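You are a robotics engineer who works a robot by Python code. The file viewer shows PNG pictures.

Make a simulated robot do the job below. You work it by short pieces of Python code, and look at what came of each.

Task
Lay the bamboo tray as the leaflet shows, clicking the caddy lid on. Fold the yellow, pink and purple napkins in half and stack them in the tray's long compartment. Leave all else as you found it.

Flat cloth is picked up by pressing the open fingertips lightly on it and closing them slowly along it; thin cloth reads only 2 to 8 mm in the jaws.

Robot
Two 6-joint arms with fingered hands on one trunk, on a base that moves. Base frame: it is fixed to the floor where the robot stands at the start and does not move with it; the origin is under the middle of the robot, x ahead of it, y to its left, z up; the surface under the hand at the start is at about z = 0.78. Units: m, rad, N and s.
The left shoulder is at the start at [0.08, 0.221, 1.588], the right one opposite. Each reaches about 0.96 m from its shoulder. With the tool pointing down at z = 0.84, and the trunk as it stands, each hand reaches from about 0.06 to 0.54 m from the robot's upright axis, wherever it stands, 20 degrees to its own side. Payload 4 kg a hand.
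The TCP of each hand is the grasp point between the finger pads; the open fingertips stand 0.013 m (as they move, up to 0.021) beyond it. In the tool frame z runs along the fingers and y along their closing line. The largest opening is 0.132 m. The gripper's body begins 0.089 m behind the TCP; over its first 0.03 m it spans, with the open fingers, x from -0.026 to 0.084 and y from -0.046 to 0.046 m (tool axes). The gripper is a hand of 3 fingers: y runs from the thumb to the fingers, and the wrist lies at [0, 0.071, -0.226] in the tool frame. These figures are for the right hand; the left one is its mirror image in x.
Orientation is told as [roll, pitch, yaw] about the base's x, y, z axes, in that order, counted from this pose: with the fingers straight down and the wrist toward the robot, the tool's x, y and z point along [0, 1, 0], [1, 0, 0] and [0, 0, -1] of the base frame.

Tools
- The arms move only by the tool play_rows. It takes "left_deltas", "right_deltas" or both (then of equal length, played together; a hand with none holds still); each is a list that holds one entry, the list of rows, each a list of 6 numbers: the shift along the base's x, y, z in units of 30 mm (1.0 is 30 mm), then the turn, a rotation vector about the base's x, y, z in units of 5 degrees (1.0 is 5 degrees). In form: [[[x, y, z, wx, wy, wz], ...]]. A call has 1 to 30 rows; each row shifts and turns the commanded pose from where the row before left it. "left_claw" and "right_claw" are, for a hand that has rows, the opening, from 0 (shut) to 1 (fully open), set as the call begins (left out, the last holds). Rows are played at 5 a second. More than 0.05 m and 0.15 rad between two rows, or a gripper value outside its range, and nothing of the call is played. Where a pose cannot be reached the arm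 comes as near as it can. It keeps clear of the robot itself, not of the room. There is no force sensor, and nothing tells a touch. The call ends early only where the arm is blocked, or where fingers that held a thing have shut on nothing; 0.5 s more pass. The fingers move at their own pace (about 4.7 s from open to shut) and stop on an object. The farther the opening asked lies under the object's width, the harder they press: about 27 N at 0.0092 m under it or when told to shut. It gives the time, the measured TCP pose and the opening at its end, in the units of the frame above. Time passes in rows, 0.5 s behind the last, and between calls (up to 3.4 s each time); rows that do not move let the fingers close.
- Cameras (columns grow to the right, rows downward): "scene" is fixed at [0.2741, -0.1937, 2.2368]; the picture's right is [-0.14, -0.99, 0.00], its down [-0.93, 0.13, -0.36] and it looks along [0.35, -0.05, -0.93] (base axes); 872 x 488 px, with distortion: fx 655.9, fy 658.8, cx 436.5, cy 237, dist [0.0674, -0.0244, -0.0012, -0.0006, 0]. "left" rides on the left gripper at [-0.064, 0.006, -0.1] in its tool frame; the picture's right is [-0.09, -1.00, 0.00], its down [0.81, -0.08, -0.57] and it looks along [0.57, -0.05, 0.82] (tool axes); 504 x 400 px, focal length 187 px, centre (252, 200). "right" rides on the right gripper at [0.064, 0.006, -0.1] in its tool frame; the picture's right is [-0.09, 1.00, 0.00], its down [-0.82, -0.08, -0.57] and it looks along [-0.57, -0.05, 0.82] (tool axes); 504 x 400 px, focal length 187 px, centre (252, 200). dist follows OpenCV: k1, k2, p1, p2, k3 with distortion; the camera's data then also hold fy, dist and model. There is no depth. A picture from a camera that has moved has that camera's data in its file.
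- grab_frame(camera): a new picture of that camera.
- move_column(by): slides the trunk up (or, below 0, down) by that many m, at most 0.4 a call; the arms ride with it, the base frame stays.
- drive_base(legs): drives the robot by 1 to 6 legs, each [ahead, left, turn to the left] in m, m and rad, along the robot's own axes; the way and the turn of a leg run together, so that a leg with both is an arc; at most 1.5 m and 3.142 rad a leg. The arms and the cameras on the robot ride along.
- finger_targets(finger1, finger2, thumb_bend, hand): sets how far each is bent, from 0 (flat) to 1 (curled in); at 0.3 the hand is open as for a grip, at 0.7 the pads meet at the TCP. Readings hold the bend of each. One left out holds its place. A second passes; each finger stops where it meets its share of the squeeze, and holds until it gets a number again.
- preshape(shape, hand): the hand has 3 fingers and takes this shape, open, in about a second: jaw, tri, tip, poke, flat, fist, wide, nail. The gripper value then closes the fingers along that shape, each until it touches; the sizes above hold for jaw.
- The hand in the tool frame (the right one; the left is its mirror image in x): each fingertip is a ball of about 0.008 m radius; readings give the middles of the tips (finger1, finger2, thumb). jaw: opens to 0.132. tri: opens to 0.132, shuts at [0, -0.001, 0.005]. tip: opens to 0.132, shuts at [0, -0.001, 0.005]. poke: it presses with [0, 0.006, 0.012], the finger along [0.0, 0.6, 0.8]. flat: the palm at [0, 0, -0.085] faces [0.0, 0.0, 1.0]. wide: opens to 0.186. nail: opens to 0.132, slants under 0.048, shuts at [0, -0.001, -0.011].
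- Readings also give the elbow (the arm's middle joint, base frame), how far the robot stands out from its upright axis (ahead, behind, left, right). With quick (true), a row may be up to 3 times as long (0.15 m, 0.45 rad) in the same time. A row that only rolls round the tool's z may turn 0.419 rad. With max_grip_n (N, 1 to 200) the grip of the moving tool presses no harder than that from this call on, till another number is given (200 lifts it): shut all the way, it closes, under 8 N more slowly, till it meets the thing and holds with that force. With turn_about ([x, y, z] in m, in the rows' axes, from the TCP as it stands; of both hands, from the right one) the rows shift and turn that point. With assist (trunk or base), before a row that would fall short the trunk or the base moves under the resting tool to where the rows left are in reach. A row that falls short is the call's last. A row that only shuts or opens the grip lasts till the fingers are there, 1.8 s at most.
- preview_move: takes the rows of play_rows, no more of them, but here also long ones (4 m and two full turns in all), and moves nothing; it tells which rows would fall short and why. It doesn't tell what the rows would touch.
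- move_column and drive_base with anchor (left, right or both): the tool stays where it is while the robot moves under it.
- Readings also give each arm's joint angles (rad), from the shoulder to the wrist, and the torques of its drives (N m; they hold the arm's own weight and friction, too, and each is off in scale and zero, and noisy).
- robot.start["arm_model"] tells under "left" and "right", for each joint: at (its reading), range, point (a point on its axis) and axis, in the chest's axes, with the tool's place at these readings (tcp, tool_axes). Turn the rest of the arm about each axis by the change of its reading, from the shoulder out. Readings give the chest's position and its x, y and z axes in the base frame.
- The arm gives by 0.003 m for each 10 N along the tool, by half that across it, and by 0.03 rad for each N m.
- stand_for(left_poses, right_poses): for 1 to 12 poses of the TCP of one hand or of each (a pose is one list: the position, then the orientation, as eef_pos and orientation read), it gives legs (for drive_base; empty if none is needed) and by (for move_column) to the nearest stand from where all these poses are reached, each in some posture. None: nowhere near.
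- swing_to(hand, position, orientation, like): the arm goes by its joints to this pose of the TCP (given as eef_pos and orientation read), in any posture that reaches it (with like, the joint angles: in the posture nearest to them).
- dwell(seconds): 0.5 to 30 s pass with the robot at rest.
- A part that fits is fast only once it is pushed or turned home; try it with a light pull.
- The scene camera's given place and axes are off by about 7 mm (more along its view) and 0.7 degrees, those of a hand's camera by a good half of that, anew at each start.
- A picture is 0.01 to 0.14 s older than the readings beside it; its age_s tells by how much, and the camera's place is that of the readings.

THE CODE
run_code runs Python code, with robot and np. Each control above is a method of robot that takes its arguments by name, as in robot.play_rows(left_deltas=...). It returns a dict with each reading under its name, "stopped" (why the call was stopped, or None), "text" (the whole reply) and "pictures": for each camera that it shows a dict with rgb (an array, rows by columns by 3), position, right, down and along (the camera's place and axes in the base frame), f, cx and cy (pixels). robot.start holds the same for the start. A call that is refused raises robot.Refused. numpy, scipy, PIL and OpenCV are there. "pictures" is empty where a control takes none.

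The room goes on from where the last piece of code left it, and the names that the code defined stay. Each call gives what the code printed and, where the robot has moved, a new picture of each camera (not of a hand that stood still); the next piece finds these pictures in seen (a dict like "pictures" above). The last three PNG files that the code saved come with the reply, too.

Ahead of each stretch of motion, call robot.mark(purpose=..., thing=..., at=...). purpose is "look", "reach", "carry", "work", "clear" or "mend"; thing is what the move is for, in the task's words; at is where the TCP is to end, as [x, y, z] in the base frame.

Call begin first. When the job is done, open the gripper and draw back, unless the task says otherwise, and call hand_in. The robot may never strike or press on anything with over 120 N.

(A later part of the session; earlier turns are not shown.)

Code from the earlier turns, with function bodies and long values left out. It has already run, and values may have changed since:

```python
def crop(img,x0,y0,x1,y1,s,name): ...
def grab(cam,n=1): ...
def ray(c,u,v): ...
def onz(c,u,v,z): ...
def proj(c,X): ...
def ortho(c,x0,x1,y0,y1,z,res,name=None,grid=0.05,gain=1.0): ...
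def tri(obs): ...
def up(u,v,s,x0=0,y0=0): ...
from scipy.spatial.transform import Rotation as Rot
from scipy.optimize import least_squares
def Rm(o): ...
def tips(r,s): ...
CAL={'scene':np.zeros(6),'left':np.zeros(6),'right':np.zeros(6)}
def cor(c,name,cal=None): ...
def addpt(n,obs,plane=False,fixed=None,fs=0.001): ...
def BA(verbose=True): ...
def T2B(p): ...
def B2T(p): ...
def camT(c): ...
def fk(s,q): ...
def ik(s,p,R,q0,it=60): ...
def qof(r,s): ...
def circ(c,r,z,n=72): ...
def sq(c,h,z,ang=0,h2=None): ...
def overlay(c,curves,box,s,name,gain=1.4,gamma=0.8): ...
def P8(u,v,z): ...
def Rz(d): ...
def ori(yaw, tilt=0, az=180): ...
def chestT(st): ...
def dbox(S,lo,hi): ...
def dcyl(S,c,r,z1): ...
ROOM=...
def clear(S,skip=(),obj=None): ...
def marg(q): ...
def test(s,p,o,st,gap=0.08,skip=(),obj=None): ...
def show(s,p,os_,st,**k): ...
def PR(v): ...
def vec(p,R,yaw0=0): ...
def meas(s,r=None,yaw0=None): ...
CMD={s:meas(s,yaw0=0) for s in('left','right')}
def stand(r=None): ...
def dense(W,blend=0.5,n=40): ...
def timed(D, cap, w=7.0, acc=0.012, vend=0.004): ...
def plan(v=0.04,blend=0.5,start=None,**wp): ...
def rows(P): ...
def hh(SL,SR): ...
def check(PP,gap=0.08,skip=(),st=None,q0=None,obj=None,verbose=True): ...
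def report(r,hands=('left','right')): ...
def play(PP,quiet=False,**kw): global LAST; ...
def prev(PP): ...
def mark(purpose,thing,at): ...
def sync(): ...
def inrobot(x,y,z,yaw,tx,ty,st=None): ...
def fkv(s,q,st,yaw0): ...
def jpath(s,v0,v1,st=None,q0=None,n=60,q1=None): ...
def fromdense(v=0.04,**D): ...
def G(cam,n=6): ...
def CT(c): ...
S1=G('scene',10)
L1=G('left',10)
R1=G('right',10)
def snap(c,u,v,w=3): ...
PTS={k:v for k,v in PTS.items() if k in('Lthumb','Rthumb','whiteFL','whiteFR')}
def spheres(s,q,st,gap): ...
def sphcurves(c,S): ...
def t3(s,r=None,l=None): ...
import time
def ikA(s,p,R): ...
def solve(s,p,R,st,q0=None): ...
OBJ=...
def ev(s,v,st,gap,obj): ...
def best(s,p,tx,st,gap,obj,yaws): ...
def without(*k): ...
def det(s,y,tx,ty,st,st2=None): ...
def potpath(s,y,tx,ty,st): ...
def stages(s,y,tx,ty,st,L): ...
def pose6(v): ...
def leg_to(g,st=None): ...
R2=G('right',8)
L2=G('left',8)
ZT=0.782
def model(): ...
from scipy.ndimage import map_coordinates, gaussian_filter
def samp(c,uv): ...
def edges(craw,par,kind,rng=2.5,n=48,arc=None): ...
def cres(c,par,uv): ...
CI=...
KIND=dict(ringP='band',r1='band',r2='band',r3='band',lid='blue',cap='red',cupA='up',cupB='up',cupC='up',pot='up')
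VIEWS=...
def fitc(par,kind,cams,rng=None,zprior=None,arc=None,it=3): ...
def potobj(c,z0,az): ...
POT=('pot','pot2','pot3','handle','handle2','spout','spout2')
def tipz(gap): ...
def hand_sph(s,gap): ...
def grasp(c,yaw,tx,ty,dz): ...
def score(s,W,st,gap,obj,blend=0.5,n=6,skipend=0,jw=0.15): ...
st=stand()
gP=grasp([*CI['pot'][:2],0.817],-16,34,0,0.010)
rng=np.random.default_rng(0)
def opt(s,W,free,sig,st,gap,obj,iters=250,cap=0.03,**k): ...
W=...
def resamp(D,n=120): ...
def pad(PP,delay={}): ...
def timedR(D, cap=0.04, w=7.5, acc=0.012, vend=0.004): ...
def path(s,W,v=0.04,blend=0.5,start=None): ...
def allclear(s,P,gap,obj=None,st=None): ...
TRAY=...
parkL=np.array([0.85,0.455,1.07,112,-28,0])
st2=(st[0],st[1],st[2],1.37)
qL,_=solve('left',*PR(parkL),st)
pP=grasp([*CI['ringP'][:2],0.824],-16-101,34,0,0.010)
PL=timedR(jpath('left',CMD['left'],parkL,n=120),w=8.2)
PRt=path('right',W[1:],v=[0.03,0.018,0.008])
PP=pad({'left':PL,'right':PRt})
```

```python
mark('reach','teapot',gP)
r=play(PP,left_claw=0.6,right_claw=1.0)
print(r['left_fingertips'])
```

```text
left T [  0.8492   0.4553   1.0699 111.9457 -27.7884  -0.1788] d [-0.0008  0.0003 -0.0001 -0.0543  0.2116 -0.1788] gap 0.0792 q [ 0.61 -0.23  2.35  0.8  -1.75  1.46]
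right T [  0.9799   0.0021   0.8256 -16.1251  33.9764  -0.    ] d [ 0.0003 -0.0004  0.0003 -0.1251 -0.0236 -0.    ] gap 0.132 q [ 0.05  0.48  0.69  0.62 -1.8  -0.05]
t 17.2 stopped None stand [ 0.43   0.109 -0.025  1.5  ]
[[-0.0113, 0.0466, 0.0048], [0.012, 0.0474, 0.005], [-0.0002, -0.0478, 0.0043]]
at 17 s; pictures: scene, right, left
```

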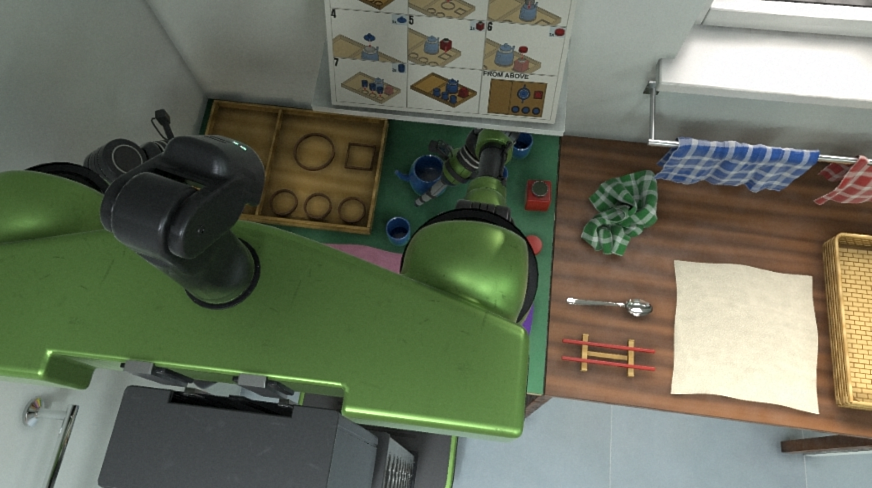

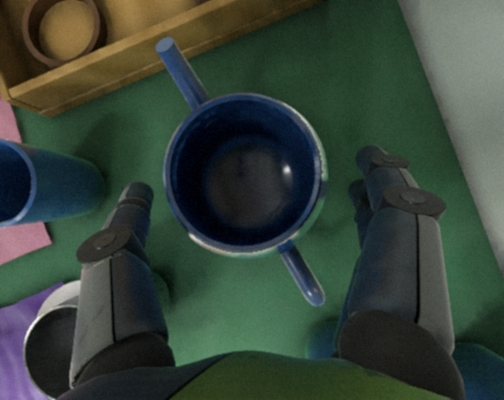

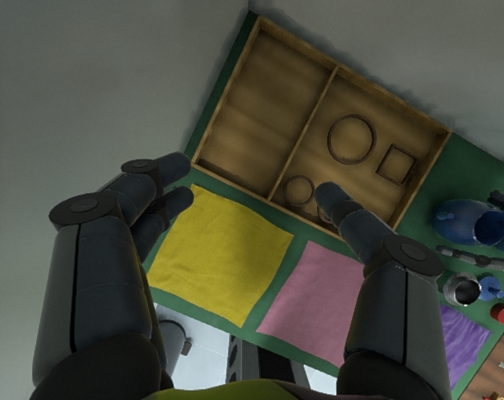

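```python
R3=G('right',4);L3=G('left',6); RT3=CT(R3); LT3=CT(L3)
p,e=fitc(CI['pot'],'up',[R3],rng=5,zprior=(0.858,1e-4)); print(p,e)
p,e=fitc(CI['pot'],'up',[R3,R2,L2],rng=3); print(p,e)
print(onz(RT3,164,46,0.853),onz(RT3,317,298,0.845))
def toolcam(c,s):
    p,R=PR(meas(s)); o=dict(c); o['position']=R.T@(c['position']-p)
    for k in('right','down','along'): o[k]=R.T@c[k]
    return o
LC=toolcam(LT3,'left')
for u,v,x in [(77,208,-0.023),(138,166,-0.022),(410,252,-0.012),(358,213,-0.011)]:
    d=ray(LC,u,v); print((u,v),LC['position']+d*(x-LC['position'][0])/d[0])
overlay(RT3,[circ(p,p[3],p[2]),circ(CI['pot'],0.049,0.815)],(100,20,420,320),3,'a.png',1.8)
for k in('ringP','r1'): print(k,fitc(CI[k],'band',[L3],zprior=(0.792,1e-4)))
```

```text
[0.9819 0.0092 0.858  0.0332] [(48, 0.11)]
[0.9819 0.0091 0.8583 0.033 ] [(48, 0.11), (48, 0.7), (48, 0.41)]
[0.9684 0.081  0.853 ] [ 0.9955 -0.0638  0.845 ]
(77, 208) [-0.023   0.057  -0.0496]
(138, 166) [-0.022   0.0551 -0.016 ]
(410, 252) [-0.012  -0.0598 -0.0483]
(358, 213) [-0.011  -0.0511 -0.0243]
ringP (array([1.0247, 0.3027, 0.792 , 0.0473]), [(48, 0.17)])
r1 (array([0.8823, 0.3502, 0.792 , 0.0307]), [(31, 0.13)])
at 17 s; pictures: a.png
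```

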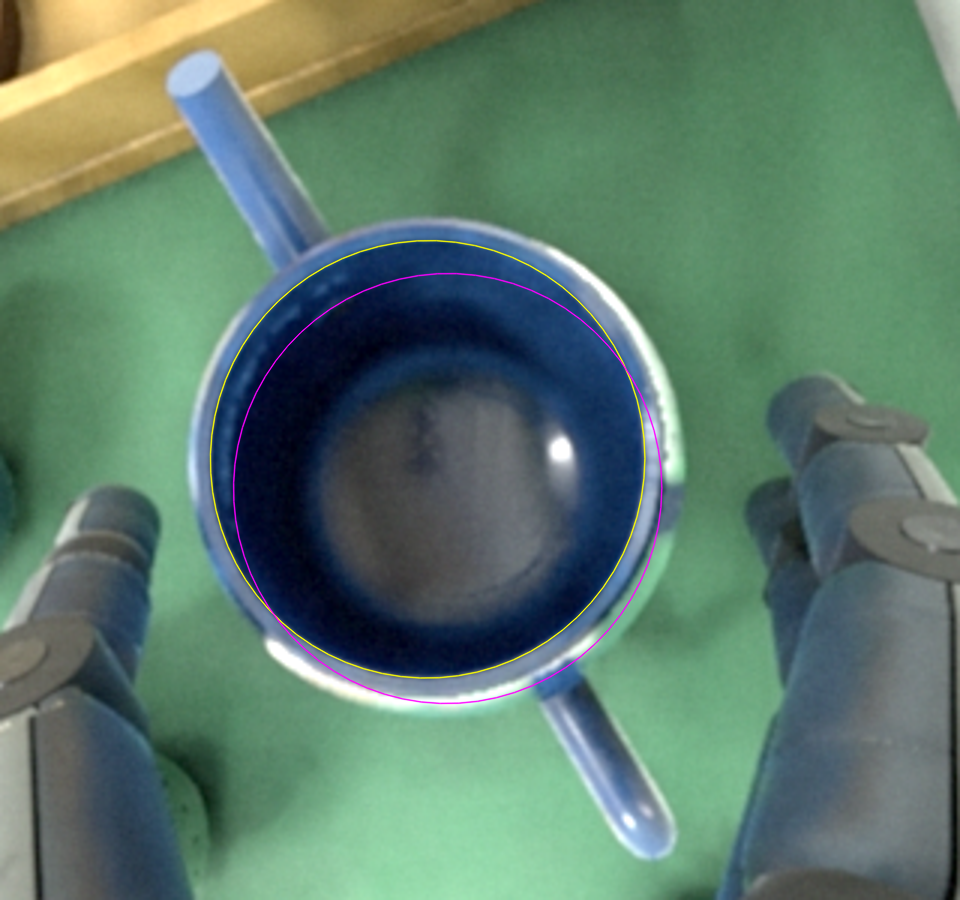

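```python
def hand_sph(s,gap):
    m=1 if s=='right' else -1; S=[]
    tip=np.array([gap/2+0.0085,0.005]); base=np.array([0.027,-0.087])
    mid=np.array([np.interp(gap,[0,0.079,0.132],[0.046,0.059,0.0585]),-0.048]); dis=np.array([np.interp(gap,[0,0.079,0.132],[0.022,0.055,0.07]),np.interp(gap,[0,0.079],[-0.013,-0.016])])
    pl=[(tip,0.008),(dis,0.010),((dis+mid)/2,0.010),(mid,0.011),((mid+base)/2,0.012)]
    for x,sg in[(0.012,1),(-0.012,1),(0,-1)]:
        for p,r in pl: S.append([x,sg*p[0],p[1],r])
    S+=[[0,0.018,-0.108,0.027],[0,-0.018,-0.108,0.027],[0,0,-0.135,0.038],[0,0.025,-0.17,0.036],[0,0.045,-0.195,0.036],[m*0.072,0.006,-0.11,0.017],[m*0.045,0.01,-0.125,0.015],[-m*0.042,0.025,-0.165,0.013]]
    return np.array(S)
def hold(P,n): return np.vstack([P,np.repeat(P[-1:],n,0)])
CI['pot']=np.array([0.9819,0.0091,0.8583,0.033])
gP=grasp([0.9819,0.0091,0.8175],-16,34,0,0.0048)
P=hold(np.linspace(CMD['right'],gP,3),8)
mark('reach','teapot',gP)
r=play({'right':P},right_claw=0.0,max_grip_n=20)
print(r['right_fingertips'],r['right_bend'])
```

```text
right T [  0.9807   0.0063   0.8216 -16.1251  33.9764  -0.    ] d [-0.0004 -0.0003  0.0001 -0.1251 -0.0236 -0.    ] gap 0.0896 q [ 0.04  0.49  0.65  0.62 -1.78 -0.06]
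t 20.4 stopped None stand [ 0.431  0.109 -0.025  1.5  ]
[[0.0118, 0.0496, 0.0048], [-0.0126, 0.0501, 0.0056], [0.0004, -0.0566, 0.0034]] [0.44, 0.44, 0.42]
at 20 s; pictures: scene, right
```

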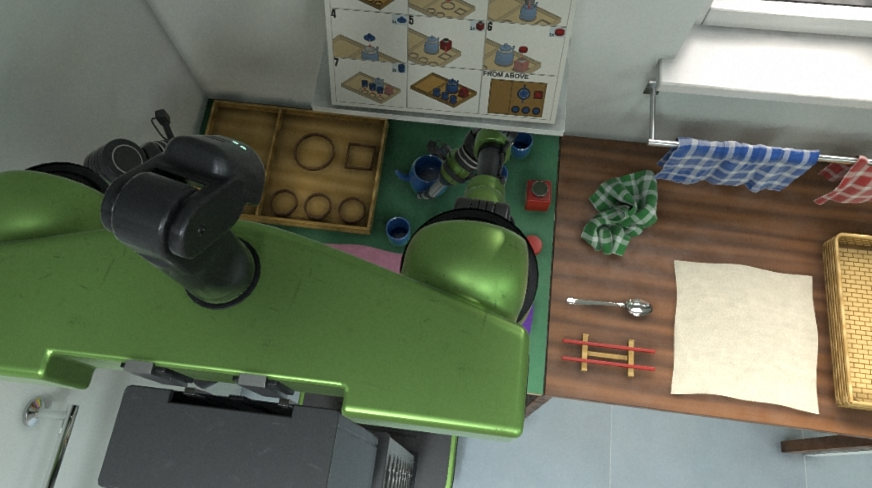

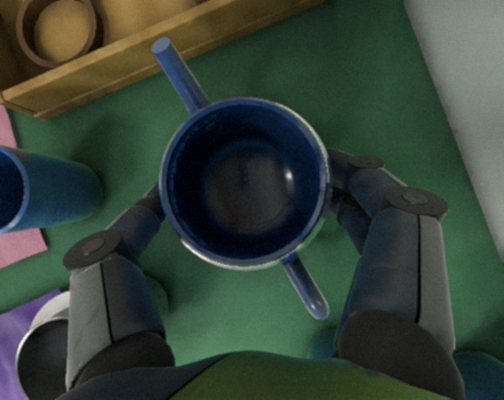

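```python
st=stand(); g0=CMD['right'].copy()
def objin(s,X,v=None):
    p,R=PR(meas(s) if v is None else v); return R.T@(np.array(X)-p)
def tcpfor(X,loc,yaw,tx,ty):
    v=np.array([0,0,0,yaw,tx,ty],float); v[:3]=np.array(X)-PR(v)[1]@loc; return v
R4=G('right',3); p,e=fitc(CI['pot'],'up',[R4],rng=4,zprior=(0.8583,1e-5)); print(p,e)
locP=objin('right',[p[0],p[1],ZT]); print(locP)
def potpose(a,b,h,dy): return tcpfor([a,b,ZT+h],locP,g0[3]+dy,g0[4],g0[5])
W1=[potpose(0.980,0.012,0.022,-10),potpose(0.968,0.06,0.04,-48),potpose(0.985,0.2,0.04,-76)]
P1=path('right',W1,v=[0.012,0.025,0.03]); allclear('right',P1,0.09,without(*POT))
for v in P1[::2]:
    q,e=solve('right',*PR(v),st); print(v.round(3),q.round(2),clear(spheres('right',q,st,0.09),obj=without(*POT)))
W2=[potpose(1.024,0.3,0.04,-100.6),potpose(1.024,0.3005,0.02,-100.6)]
for z in(1.36,1.38,1.40):
    P2=path('right',W2,start=W1[-1]); allclear('right',P2,0.09,without(*POT),st=(*st[:3],z))
```

```text
[0.9819 0.009  0.8583 0.0333] [(48, 0.1)]
[-0.0197  0.0004  0.0345]
right rows 20 jmarg 0.20 {'top': 0.021, 'tray': 0.032, 'shelf': 0.033, 'strainer': 0.034}
[  0.981   0.007   0.821 -16.     34.      0.   ] [ 0.05  0.5   0.63  0.62 -1.78 -0.07] (np.float64(0.032627431777374254), 'shelf')
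[  0.98    0.008   0.83  -19.929  34.      0.   ] [ 0.05  0.42  0.79  0.66 -1.81  0.03] (np.float64(0.039833724704116884), 'shelf')
[  0.979   0.01    0.838 -24.359  34.      0.   ] [ 0.05  0.36  0.91  0.71 -1.81  0.13] (np.float64(0.042774857456633196), 'shelf')
[  0.977   0.015   0.842 -28.789  34.      0.   ] [ 0.04  0.31  1.01  0.76 -1.78  0.22] (np.float64(0.04545116616514504), 'shelf')
[  0.975   0.023   0.848 -36.252  34.      0.   ] [ 0.02  0.23  1.13  0.82 -1.71  0.36] (np.float64(0.0460452915226255), 'shelf')
[  0.972   0.035   0.853 -45.481  34.      0.   ] [-0.02  0.14  1.26  0.87 -1.6   0.52] (np.float64(0.040564477116971545), 'shelf')
[  0.969   0.051   0.857 -54.709  34.      0.   ] [-0.08  0.08  1.36  0.89 -1.45  0.69] (np.float64(0.0423445845013353), 'shelf')
[  0.969   0.074   0.86  -64.072  34.      0.   ] [-0.18  0.03  1.42  0.89 -1.25  0.87] (np.float64(0.048249304751043595), 'shelf')
[  0.972   0.116   0.862 -75.133  34.      0.   ] [-0.34  0.02  1.43  0.81 -0.99  1.13] (np.float64(0.06031956092650205), 'shelf')
[  0.979   0.171   0.862 -86.162  34.      0.   ] [-0.53  0.08  1.36  0.62 -0.73  1.5 ] (np.float64(0.07621074969212056), 'shelf')
[  0.982   0.201   0.862 -92.     34.      0.   ] [-0.62  0.14  1.29  0.44 -0.62  1.75] (np.float64(0.08482088318172977), 'shelf')
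right rows 7 jmarg 0.23 {'tray': 0.033, 'top': 0.04}
right rows 7 jmarg 0.20 {'tray': 0.033, 'top': 0.04}
right rows 7 jmarg 0.16 {'tray': 0.033, 'top': 0.04}
at 20 s; pictures: none, as the robot has not moved
```

```python
pP=potpose(1.024,0.3005,0.007,-100.6)
mark('carry','teapot',pP)
r=play({'right':P1})
if not r['stopped'] and r['right_finger_gap']>0.08:
    keep=CMD['right'].copy()
    LAST=robot.move_column(by=-0.125,anchor='right'); sync(); CMD['right']=keep; report(LAST)
```

```text
right T [  0.9815   0.2005   0.8623 -91.9626  34.0909   0.1216] d [-0.0005  0.      0.0007  0.0374  0.0909  0.1216] gap 0.0896 q [-0.62  0.14  1.3   0.44 -0.62  1.75]
t 24.9 stopped None stand [ 0.43   0.109 -0.025  1.5  ]
left T [  0.8492   0.4551   0.9459 111.9457 -27.7884  -0.1788] d [0. 0. 0. 0. 0. 0.] gap 0.0792 q [ 0.61 -0.23  2.35  0.8  -1.75  1.46]
right T [  0.9817   0.2013   0.863  -91.9626  34.0909   0.1216] d [-0.0004  0.0008  0.0014  0.0374  0.0909  0.1216] gap 0.0896 q [-0.62  0.12  1.69  0.31 -0.97  1.94]
t 27.4 stopped None stand [ 0.43   0.109 -0.025  1.375]
at 27 s; pictures: scene, right, left
```

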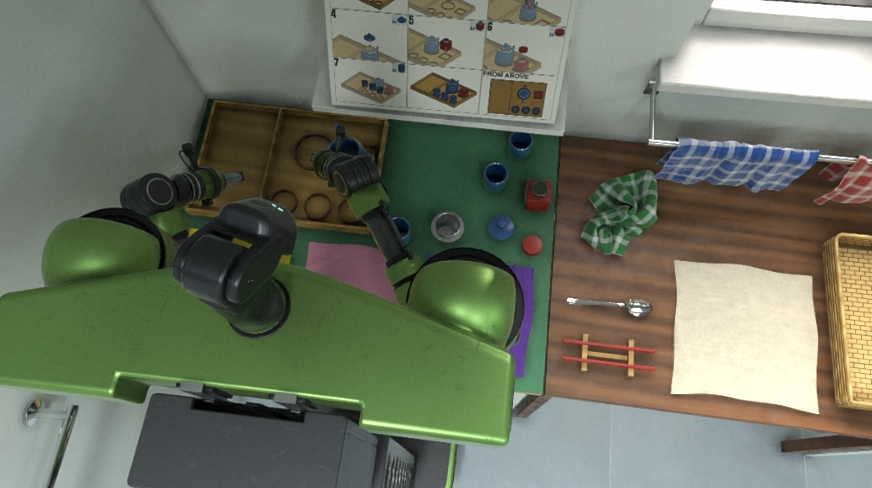

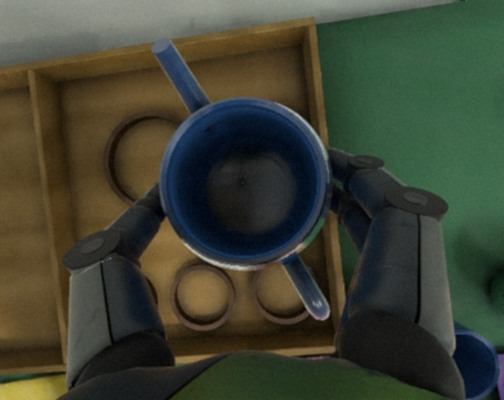

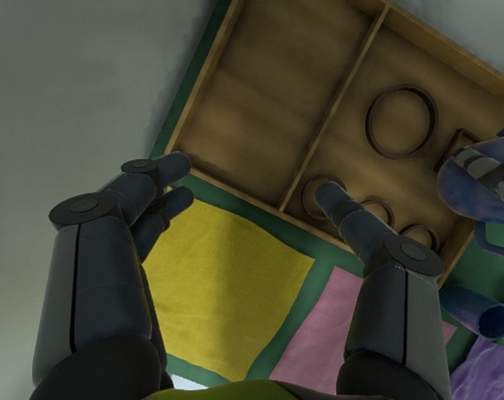

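```python
R5=G('right',6);L5=G('left',6)
OB=[]
def addE(k,c,arc=None,rng=None):
    kind=KIND[k]; 
    scale=c['f']/np.linalg.norm(CT(c)['position']-CI[k][:3])  # px per m
    uv=edges(c,CI[k],kind,rng or (max(4,scale*0.0075) if kind=='band' else 2.5),arc=arc,n=36)
    if len(uv)>5: OB.append((k,c,uv))
for k in VIEWS:
    for c in VIEWS[k]: addE(k,c)
addE('pot',R3,rng=4)
addE('ringP',L3);addE('r1',L3,arc=(-30,180));addE('ringP',L5);addE('r2',R5);addE('ringP',R5,arc=(0,160));addE('r3',R5,arc=(80,200)); addE('r1',L5,arc=(20,170))
def BA2():
    names=list(PTS); ks=sorted(set(o[0] for o in OB)); cams=[]
    for c in [o[1] for o in OB]+[o[0] for n in names for o in PTS[n]['obs']]:
        if not any(c is d for d in cams): cams.append(c)
    ci={id(c):i for i,c in enumerate(cams)}; nC=len(cams)
    x0=np.concatenate([CAL['scene'],CAL['left'],CAL['right'],[0.784],np.zeros(6*nC),np.ravel([PTS[n]['X'] for n in names]),np.ravel([CI[k] for k in ks])])
    def res(x,det=False):
        cal={k:x[6*i:6*i+6] for i,k in enumerate(['scene','left','right'])}; zt=x[18]; d=x[19:19+6*nC].reshape(-1,6); o=19+6*nC; X=x[o:o+3*len(names)].reshape(-1,3); C=x[o+3*len(names):].reshape(-1,4)
        r=[cal['scene'][:3]/np.radians(0.7),cal['scene'][3:]/[0.007,0.007,0.012]]
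        for k in['left','right']: r+=[cal[k][:3]/np.radians(0.4),cal[k][3:]/0.003]
        r.append([(zt-0.783)/0.005]); cc=[]
        for c,dd in zip(cams,d):
            f=0.05 if c['name']=='scene' else 1
            r+=[dd[:3]/np.radians(0.1*f),dd[3:]/(0.0006*f)]; cc.append(cor(c,c['name'],{c['name']:cal[c['name']]+dd}))
        for n,Xi in zip(names,X):
            p=PTS[n]
            for c,u,v,s in p['obs']: r.append((proj(cc[ci[id(c)]],Xi)[0]-[u,v])/s)
            if p['plane']: r.append([(Xi[2]-zt)/0.0007])
            if p['fixed'] is not None: r.append((Xi-p['fixed'])/p['fs'])
            if det: p['X']=Xi
        cT=[camT(c) for c in cc]
        for k,c,uv in OB:
            e=cres(cT[ci[id(c)]],C[ks.index(k)],uv); r.append(np.sign(e)*np.sqrt(np.log1p((e/0.5)**2))*0.5)
            if det and np.median(np.abs(e))>0.35: print('  poor',k,c['name'],ci[id(c)],len(e),np.median(np.abs(e)).round(2))
        if det:
            for k,v in zip(ks,C): CI[k]=v.copy(); print(k,v)
        return np.concatenate(r)
    s=least_squares(res,x0,x_scale=0.001,max_nfev=15)
    Cv=np.sqrt(np.diag(np.linalg.inv(s.jac.T@s.jac)))
    for i,k in enumerate(['scene','left','right']): CAL[k]=s.x[6*i:6*i+6]; print(k,np.degrees(CAL[k][:3]),CAL[k][3:]*1000,'sd mm',Cv[6*i+3:6*i+6]*1000)
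    res(s.x,True); print('zt',s.x[18],Cv[18],s.cost)
t0=time.time(); BA2(); print(time.time()-t0)
```

```text
scene [-0.8051 -0.7289  0.0768] [-7.4768 -0.4697 -9.1789] sd mm [3.7511 4.5303 1.8068]
left [ 0.228   0.0599 -0.0439] [-0.1532  0.4908  2.8952] sd mm [0.9554 1.0519 0.8716]
right [0.1562 0.0836 0.1636] [ 1.5844  2.7028 -0.1099] sd mm [0.7021 0.7017 1.0838]
  poor ringP left 2 33 0.36
  poor ringP left 8 34 0.39
  poor r2 right 9 32 0.46
cap [ 0.8444 -0.2513  0.7928  0.0238]
cupA [0.8331 0.0621 0.8354 0.024 ]
cupB [ 0.9975 -0.1493  0.836   0.0241]
cupC [ 1.0922 -0.2006  0.8369  0.0242]
lid [ 0.882  -0.1748  0.7873  0.0316]
pot [0.9801 0.0085 0.8599 0.0326]
r1 [0.8811 0.3491 0.793  0.0308]
r2 [0.8823 0.2665 0.7919 0.0303]
r3 [0.8826 0.1837 0.7916 0.0298]
ringP [1.0234 0.3011 0.7922 0.0476]
zt 0.7836734520434346 0.0012439715714575395 67.64949496118822
7.885583162307739
at 27 s; pictures: none, as the robot has not moved
```

```python
v=meas('right'); Xb=PR(v)[0]+PR(v)[1]@locP
p,e=fitc([Xb[0],Xb[1],Xb[2]+0.0768,0.033],'up',[R5],rng=4,zprior=(Xb[2]+0.0768,1e-5)); print(Xb,p,e)
print('ring from R5',fitc(CI['ringP'],'band',[R5],rng=8,zprior=(0.7922,1e-5),arc=(0,160)),fitc(CI['ringP'],'band',[L5],rng=7,zprior=(0.7922,1e-5)))
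locP=objin('right',[p[0],p[1],Xb[2]]); print(locP)
CMD['right'][:3]=v[:3]
W2=[potpose(1.0236,0.3011,0.04,-100.6),potpose(1.0236,0.3011,0.021,-100.6)]
P2=path('right',W2,v=[0.03,0.01]); check({'right':P2},gap={'left':0.08,'right':0.09},obj=without(*POT))
r=play({'right':P2})
R6=G('right',4);L6=G('left',6)
v=meas('right'); Xb=PR(v)[0]+PR(v)[1]@locP; print(Xb)
overlay(CT(L6),[circ(CI['ringP'],0.045,0.796),circ(Xb,0.041,Xb[2]),circ(Xb,0.047,Xb[2]+0.03),circ(Xb,0.036,Xb[2]+0.077)],(330,40,504,200),7,'a.png',2.6)
```

```text
[0.9846 0.2009 0.8234] [0.984  0.2022 0.9002 0.0329] [(48, 0.45)]
ring from R5 (array([1.0245, 0.3019, 0.7922, 0.0454]), [(44, 0.28)]) (array([1.0239, 0.3006, 0.7922, 0.0473]), [(44, 0.32)])
[-0.0203 -0.0009  0.0341]
right rows 9 err 0.0001 marg 0.21 dq 0.17 clear 0.061 ('shelf', 4) q [-0.83  0.47  1.12 -0.35 -0.77  2.79]
hand-hand 0.042
right T [   1.0215    0.3014    0.842  -116.3578   33.9191   -0.1216] d [ 0.0003  0.0001 -0.0006  0.2422 -0.0809 -0.1216] gap 0.0896 q [-0.84  0.48  1.12 -0.35 -0.77  2.79]
t 29.6 stopped None stand [ 0.43   0.11  -0.025  1.375]
[1.0238 0.3011 0.8024]
at 30 s; pictures: scene, right, a.png
```

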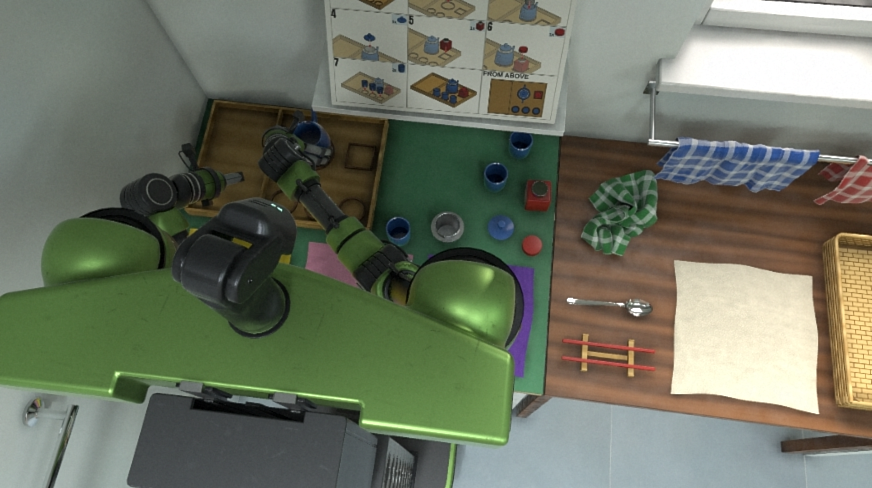

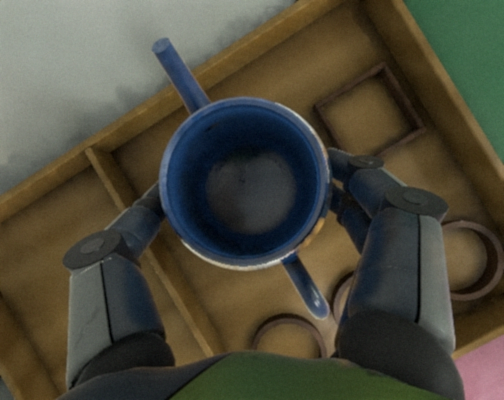

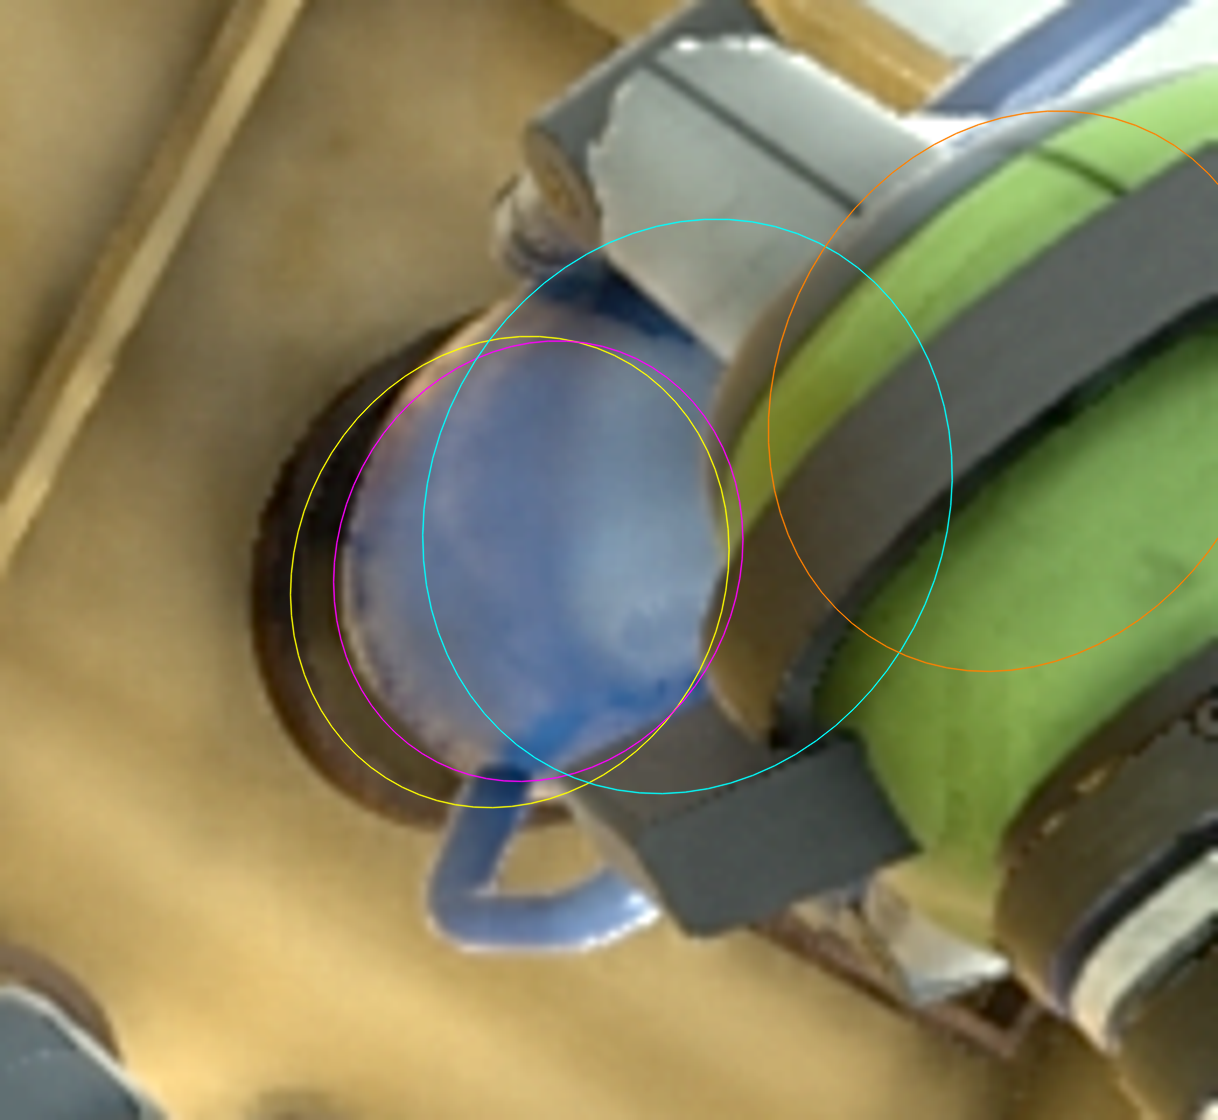

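```python
tq=np.array(LAST['right_joint torques'])
r=play({'right':path('right',[potpose(1.0236,0.3011,0.0055,-100.6)],v=0.004)})
print(tq,np.array(r['right_joint torques']),r['right_fingertips'])
v=meas('right'); Xb=PR(v)[0]+PR(v)[1]@locP; print(Xb)
```

```text
right T [   1.0215    0.3027    0.8305 -116.2431   33.9763   -0.1216] d [ 0.0003  0.0014  0.0034  0.3569 -0.0237 -0.1216] gap 0.0888 q [-0.84  0.48  1.07 -0.36 -0.73  2.81]
t 30.8 stopped None stand [ 0.429  0.11  -0.025  1.375]
[-0.07 29.48 -1.22  8.76 -0.72  1.11 -0.44] [ 0.09 21.99 -1.23  5.43  0.09 -0.22  0.28] [[0.0118, 0.0496, 0.0048], [-0.0122, 0.0504, 0.0048], [0.0004, -0.0566, 0.0034]]
[1.0239 0.3025 0.7909]
at 31 s; pictures: scene, right
```

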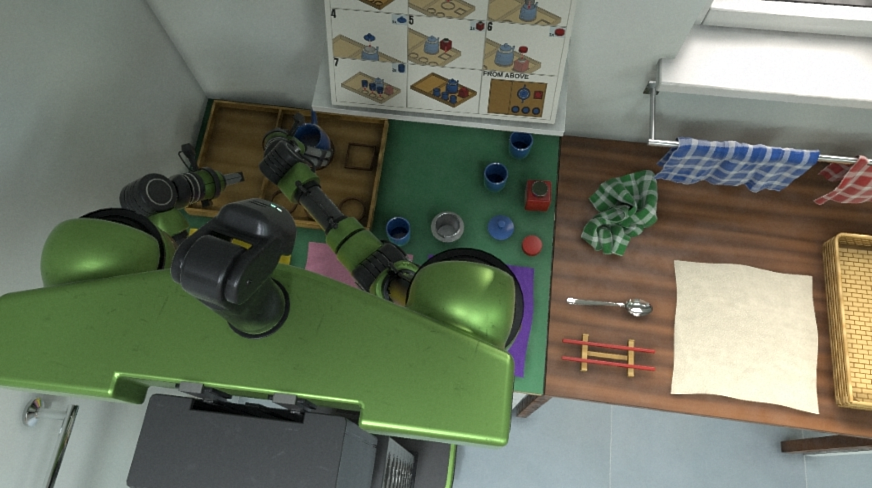

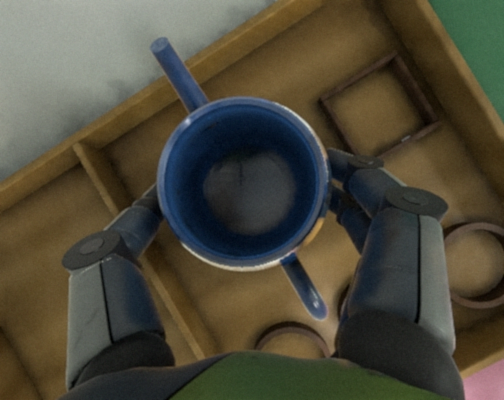

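```python
L7=G('left',6)
overlay(CT(L7),[circ(CI['ringP'],0.045,0.797),circ(Xb,0.040,Xb[2])],(330,60,480,200),7,'a.png',2.6)
sc_=[0.851,-0.05]
C=[circ(sc_,0.039,0.8335),circ(sc_,0.0275,0.844),circ(sc_,0.0275,0.8335),circ(sc_,0.025,0.782)]
overlay(CT(R4),C,(0,260,190,400),6,'b.png',1.8)
overlay(CT(L3),C,(430,260,504,320),14,'c.png',1.8)
print(tri([(CT(S1),649,143),(CT(L1),*up(25,480,3))]))
```

```text
(array([ 0.9952, -0.4623,  1.0233]), [array([5.1, 6.9]), array([7.9, 2.6])])
at 31 s; pictures: a.png, b.png, c.png
```

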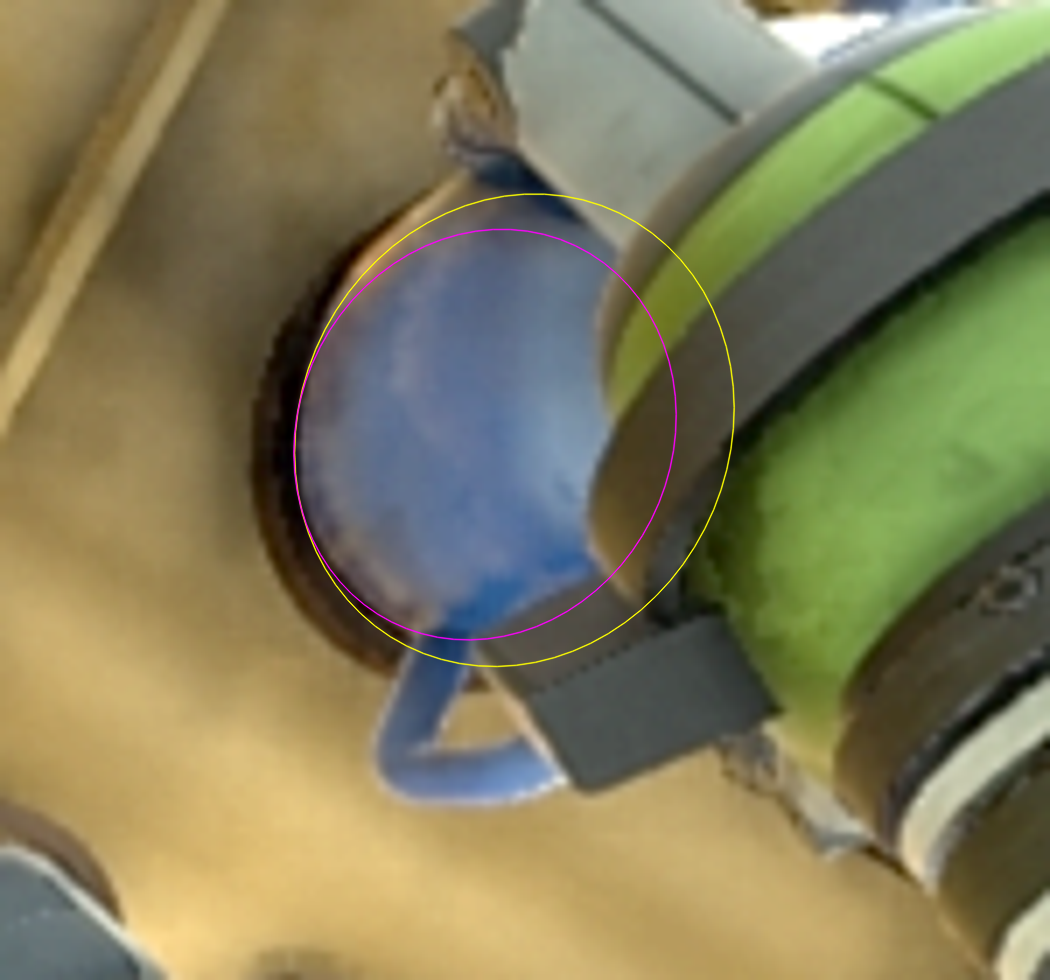

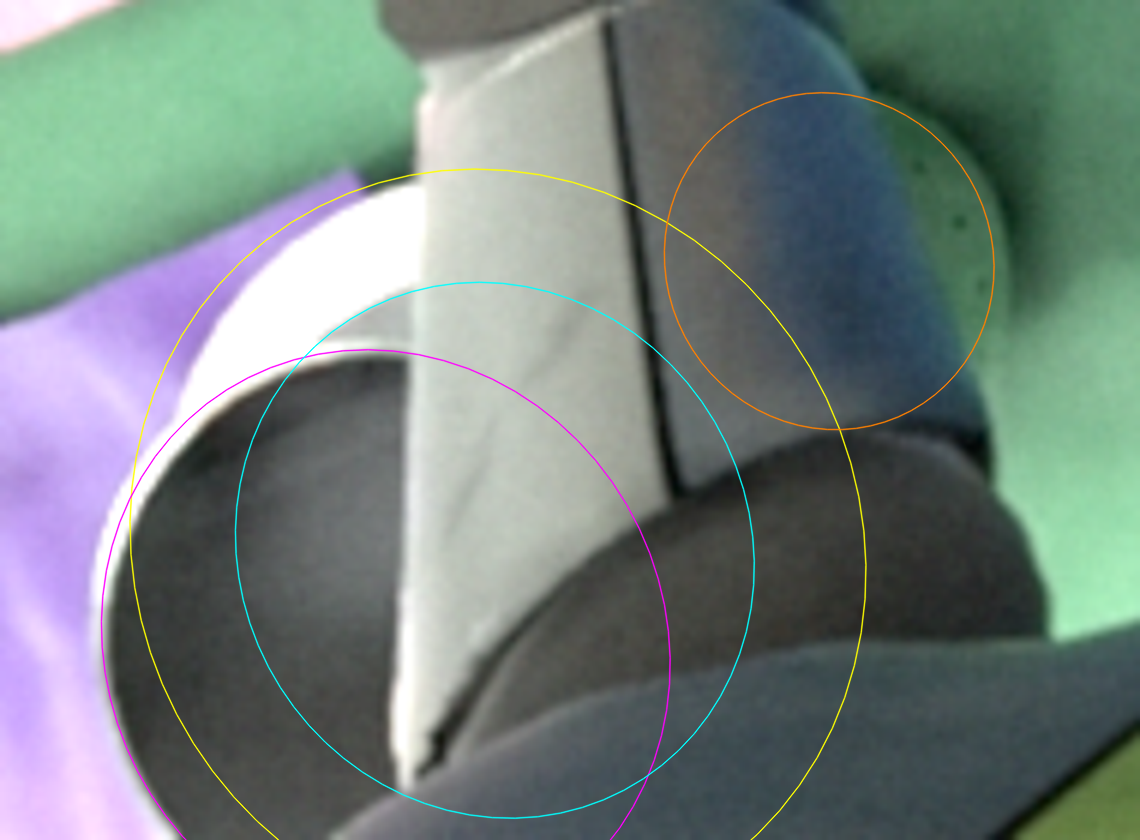

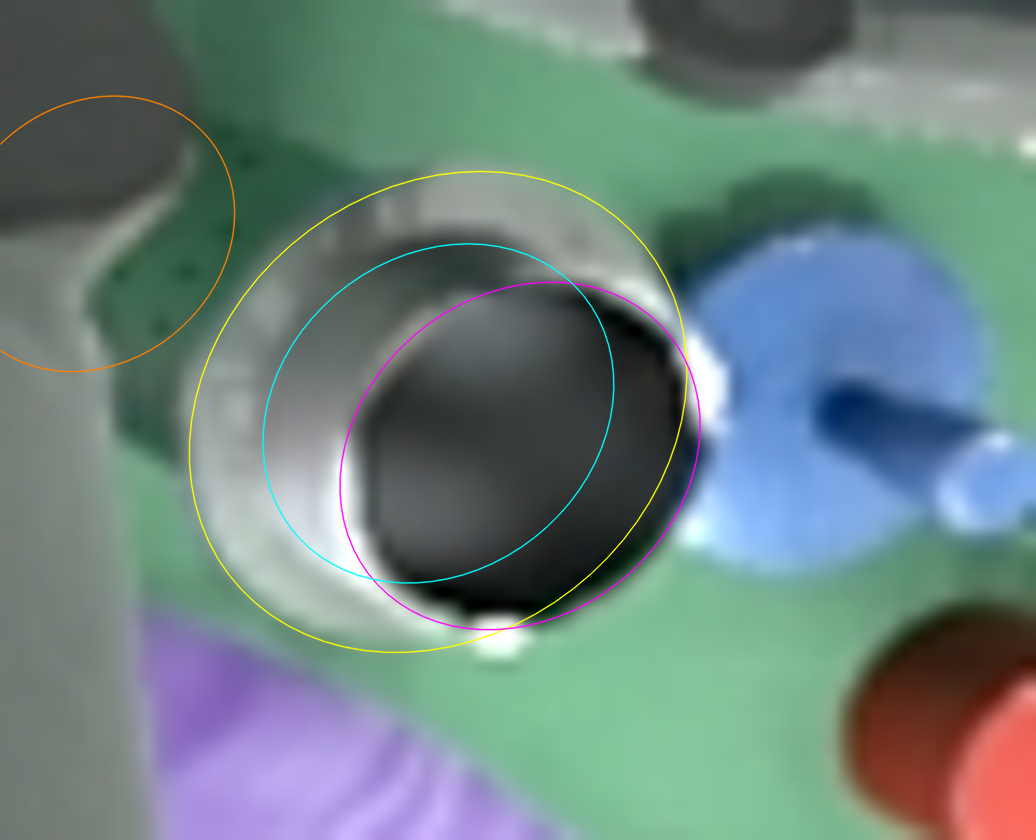

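```python
ZF=0.791
OBJ.update(potobj([1.0239,0.3025],ZF,0))
ROOM['towel']=([0.93,-1.5,0.85],[1.2,-0.43,1.2])
OBJ['strainer']=([0.851,-0.05],0.039,0.8345); OBJ['collar']=([0.851,-0.05],0.028,0.845)
st=stand(); g0=CMD['right'].copy()
zr=PR(g0)[1][:,2]
w1=g0.copy(); w1[:3]+=-zr*0.065+[0,0,0.012]; w1[3]+=5
parkR=np.array([0.85,-0.37,0.95,-95,35,0])
PRt=path('right',[w1,[0.90,0.16,0.935,-95,38,0],parkR],v=[0.018,0.04,0.045],blend=[0.35,0.5]); PRt=np.vstack([np.repeat(PRt[:1],3,0),PRt])
allclear('right',PRt[4:],0.112)
hS=np.array([0.851,-0.05,0.885,105,0,0])
PL=path('left',[[0.85,0.2,0.95,110,-20,0],[0.85,-0.04,0.92,105,-3,0],hS],v=[0.04,0.04,0.02]); allclear('left',PL,0.066)
for dl in(10,12,14):
    PP=pad({'left':PL,'right':PRt},{'left':dl}); check(PP,gap={'left':0.066,'right':0.112},obj={})
```

```text
right rows 22 jmarg -0.10 {'pot': 0.005, 'pot2': 0.01, 'pot3': 0.017, 'handle2': 0.019, 'handle': 0.02, 'tray': 0.027, 'top': 0.034, 'spout': 0.05}
left rows 17 jmarg 0.13 {'collar': 0.029, 'strainer': 0.037}
left rows 27 err 0.0002 marg 0.13 dq 0.16 clear 0.053 ('shelf', 26) q [-0.77  0.22  1.73  0.35 -1.35  2.63]
right rows 27 err 0.0376 marg 0.00 dq 0.19 clear 0.056 ('towel', 25) q [ 1.    0.07  2.01  1.04 -2.01  0.99]
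hand-hand 0.037
left rows 29 err 0.0002 marg 0.13 dq 0.16 clear 0.053 ('shelf', 28) q [-0.77  0.22  1.73  0.35 -1.35  2.63]
right rows 29 err 0.0376 marg 0.00 dq 0.19 clear 0.056 ('towel', 25) q [ 1.    0.07  2.01  1.04 -2.01  0.99]
hand-hand 0.037
left rows 31 err 0.0002 marg 0.13 dq 0.16 clear 0.053 ('shelf', 30) q [-0.77  0.22  1.73  0.35 -1.35  2.63]
right rows 31 err 0.0376 marg 0.00 dq 0.19 clear 0.056 ('towel', 25) q [ 1.    0.07  2.01  1.04 -2.01  0.99]
hand-hand 0.037
at 31 s; pictures: none, as the robot has not moved
```

```python
parkR=np.array([0.86,-0.37,0.95,-118,38,0])
PRt=path('right',[w1,[0.90,0.16,0.935,-104,38,0],parkR],v=[0.018,0.04,0.045],blend=[0.35,0.5]); PRt=np.vstack([np.repeat(PRt[:1],3,0),PRt])
allclear('right',PRt[4:],0.112)
PP=pad({'left':PL,'right':PRt},{'left':11}); q,w,h=check(PP,gap={'left':0.066,'right':0.112},obj={})
ql,_=solve('left',*PR([0.882,-0.175,0.81,100,-10,0]),st); print('lid pose',ql,hh(spheres('left',ql,st,0.04),spheres('right',q['right'],st,0.112)))
def okprev(PP):
    txt=robot.preview_move(**{s+'_deltas':[rows(PP[s])[:30]] for s in PP})['text']
    if 'would fall short' in txt: print(txt[:700]); return False
    return True
if max(x['err'] for x in w.values())<0.001 and h>0.025 and okprev(PP):
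    mark('clear','teapot',parkR)
    r=play({s:P[:12] for s,P in PP.items() if s=='right'},right_claw=0.85,quiet=True) if False else None
    mark('reach','strainer',hS)
    r=play(PP,right_claw=0.85,left_claw=0.5)
```

```text
right rows 22 jmarg 0.17 {'pot': 0.005, 'pot2': 0.01, 'pot3': 0.017, 'handle2': 0.019, 'handle': 0.02, 'tray': 0.027, 'top': 0.034, 'spout': 0.05}
left rows 28 err 0.0002 marg 0.13 dq 0.16 clear 0.053 ('shelf', 27) q [-0.77  0.22  1.73  0.35 -1.35  2.63]
right rows 28 err 0.0002 marg 0.17 dq 0.19 clear 0.069 ('shelf', 12) q [ 0.92 -0.09  2.16  0.91 -1.72  1.2 ]
hand-hand 0.037
lid pose [-0.9401  0.4768  1.1245  0.2088 -0.9129  2.554 ] 0.08425110502664503
left T [  0.8503  -0.0503   0.8843 105.1126  -0.1146  -0.1146] d [-0.0007 -0.0003 -0.0007  0.1126 -0.1146 -0.1146] gap 0.066 q [-0.77  0.21  1.74  0.34 -1.35  2.63]
right T [   0.8604   -0.3708    0.9494 -117.9418   38.1016    0.1852] d [ 0.0004 -0.0008 -0.0006  0.0582  0.1016  0.1852] gap 0.1124 q [ 0.92 -0.09  2.16  0.92 -1.72  1.2 ]
t 37.9 stopped None stand [ 0.43   0.108 -0.025  1.375]
at 38 s; pictures: scene, right, left
```

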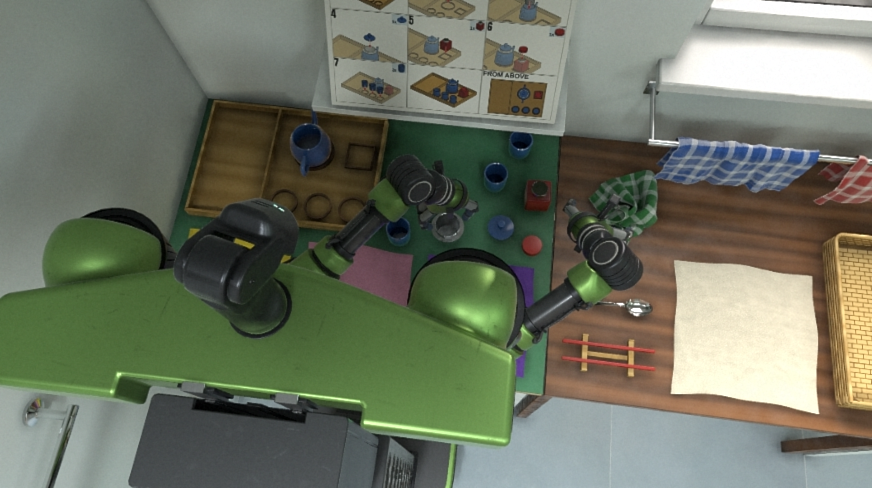

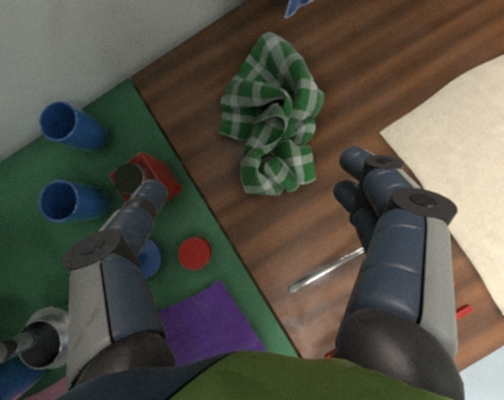

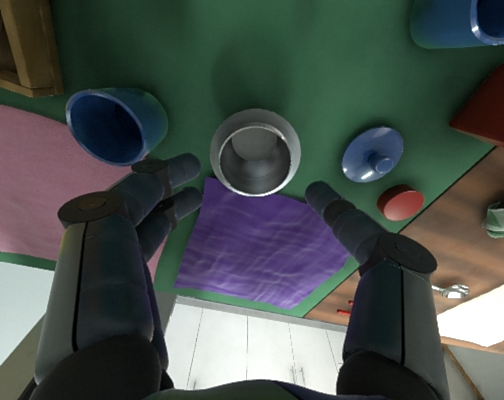

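```python
L8=G('left',6);R8=G('right',6);S8=G('scene',6); LT8=CT(L8);RT8=CT(R8)
KIND['flange']='green'
def edges(craw,par,kind,rng=2.5,n=48,arc=None):
    c=CT(craw); t=np.linspace(0,2*np.pi,n,endpoint=False)
    if arc is not None: t=np.radians(np.linspace(arc[0],arc[1],n))
    f=lambda t,r:np.stack([par[0]+r*np.cos(t),par[1]+r*np.sin(t),np.full(len(t),par[2])],1)
    uv=proj(c,f(t,par[3])); tg=proj(c,f(t+1e-3,par[3]))-uv; nr=np.c_[tg[:,1],-tg[:,0]]; nr/=np.linalg.norm(nr,axis=1)[:,None]
    nr*=np.sign(((proj(c,f(t,par[3]*1.05))-uv)*nr).sum(1))[:,None]
    s=np.arange(-rng,rng+0.01,0.1); V=samp(craw,uv[:,None]+s[None,:,None]*nr[:,None]); out=[]
    H,W=craw['rgb'].shape[:2]
    for i in range(n):
        if not(3<uv[i,0]<W-4 and 3<uv[i,1]<H-4): continue
        v=V[i]
        if kind=='band':
            g=v[:,1]; bg=np.linspace(g[0],g[-1],len(g)); d=np.maximum(bg-g,0)/bg
            if d.max()<0.2 or abs(g[0]-g[-1])>0.35*max(g[0],g[-1]): continue
            w=np.clip(d,0.25*d.max(),0.6*d.max())-0.25*d.max(); o=(w*s).sum()/w.sum()
        else:
            sig={'up':v.sum(1),'down':-v.sum(1),'blue':v[:,1]-v[:,2],'red':v[:,1]-v[:,0],'green':-v[:,0]}[kind]
            d=np.gradient(gaussian_filter(sig,4)); k=d.argmax()
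            if k<3 or k>len(s)-4 or d[k]<0.3: continue
            o=s[k]
        out.append(uv[i]+o*nr[i])
    return np.array(out)
fl,e=fitc([0.851,-0.05,0.8335,0.039],'green',[S1,R2,L8,L3,R1],rng=3); print('flange',fl,e)
co,e=fitc([0.851,-0.05,0.8445,0.026],'up',[L8,L3,R1,R8],rng=3); print('collar in',co,e)
print(fitc(co,'up',[L8],rng=3,zprior=(co[2],1e-5)))
C=[circ(fl,fl[3],fl[2]),circ(co,co[3],co[2]),circ(co,co[3]+0.0015,fl[2]),circ(co,0.026,ZT)]
overlay(LT8,C,(195,90,315,210),9,'a.png',1.6)
ld,e=fitc(CI['lid'],'blue',[S1,R2,R1,L8],rng=3); print('lid',ld,e)
C=[circ(ld,ld[3],ld[2]),circ(ld,0.008,0.81),circ(ld,0.007,0.796),circ(CI['cap'],0.0238,0.794),circ(CI['cap'],0.0238,0.782)]
overlay(LT8,C,(330,115,440,230),9,'b.png',1.6)
pp,e=fitc([1.0239,0.3025,0.8678,0.033],'up',[S8],zprior=(0.8678,1e-4)); print(pp,e)
```

```text
flange [ 0.8523 -0.0512  0.8314  0.0384] [(48, 0.3), (48, 0.49), (48, 0.42), (45, 0.33), (46, 0.85)]
collar in [ 0.8518 -0.0507  0.8442  0.0271] [(48, 0.98), (48, 0.2), (48, 0.47), (45, 0.2)]
(array([ 0.8527, -0.0517,  0.8442,  0.0279]), [(48, 0.11)])
lid [ 0.8819 -0.1749  0.7885  0.0315] [(48, 0.1), (48, 0.19), (48, 0.49), (48, 0.41)]
[1.024  0.3048 0.8678 0.0328] [(48, 0.18)]
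at 38 s; pictures: a.png, b.png
```

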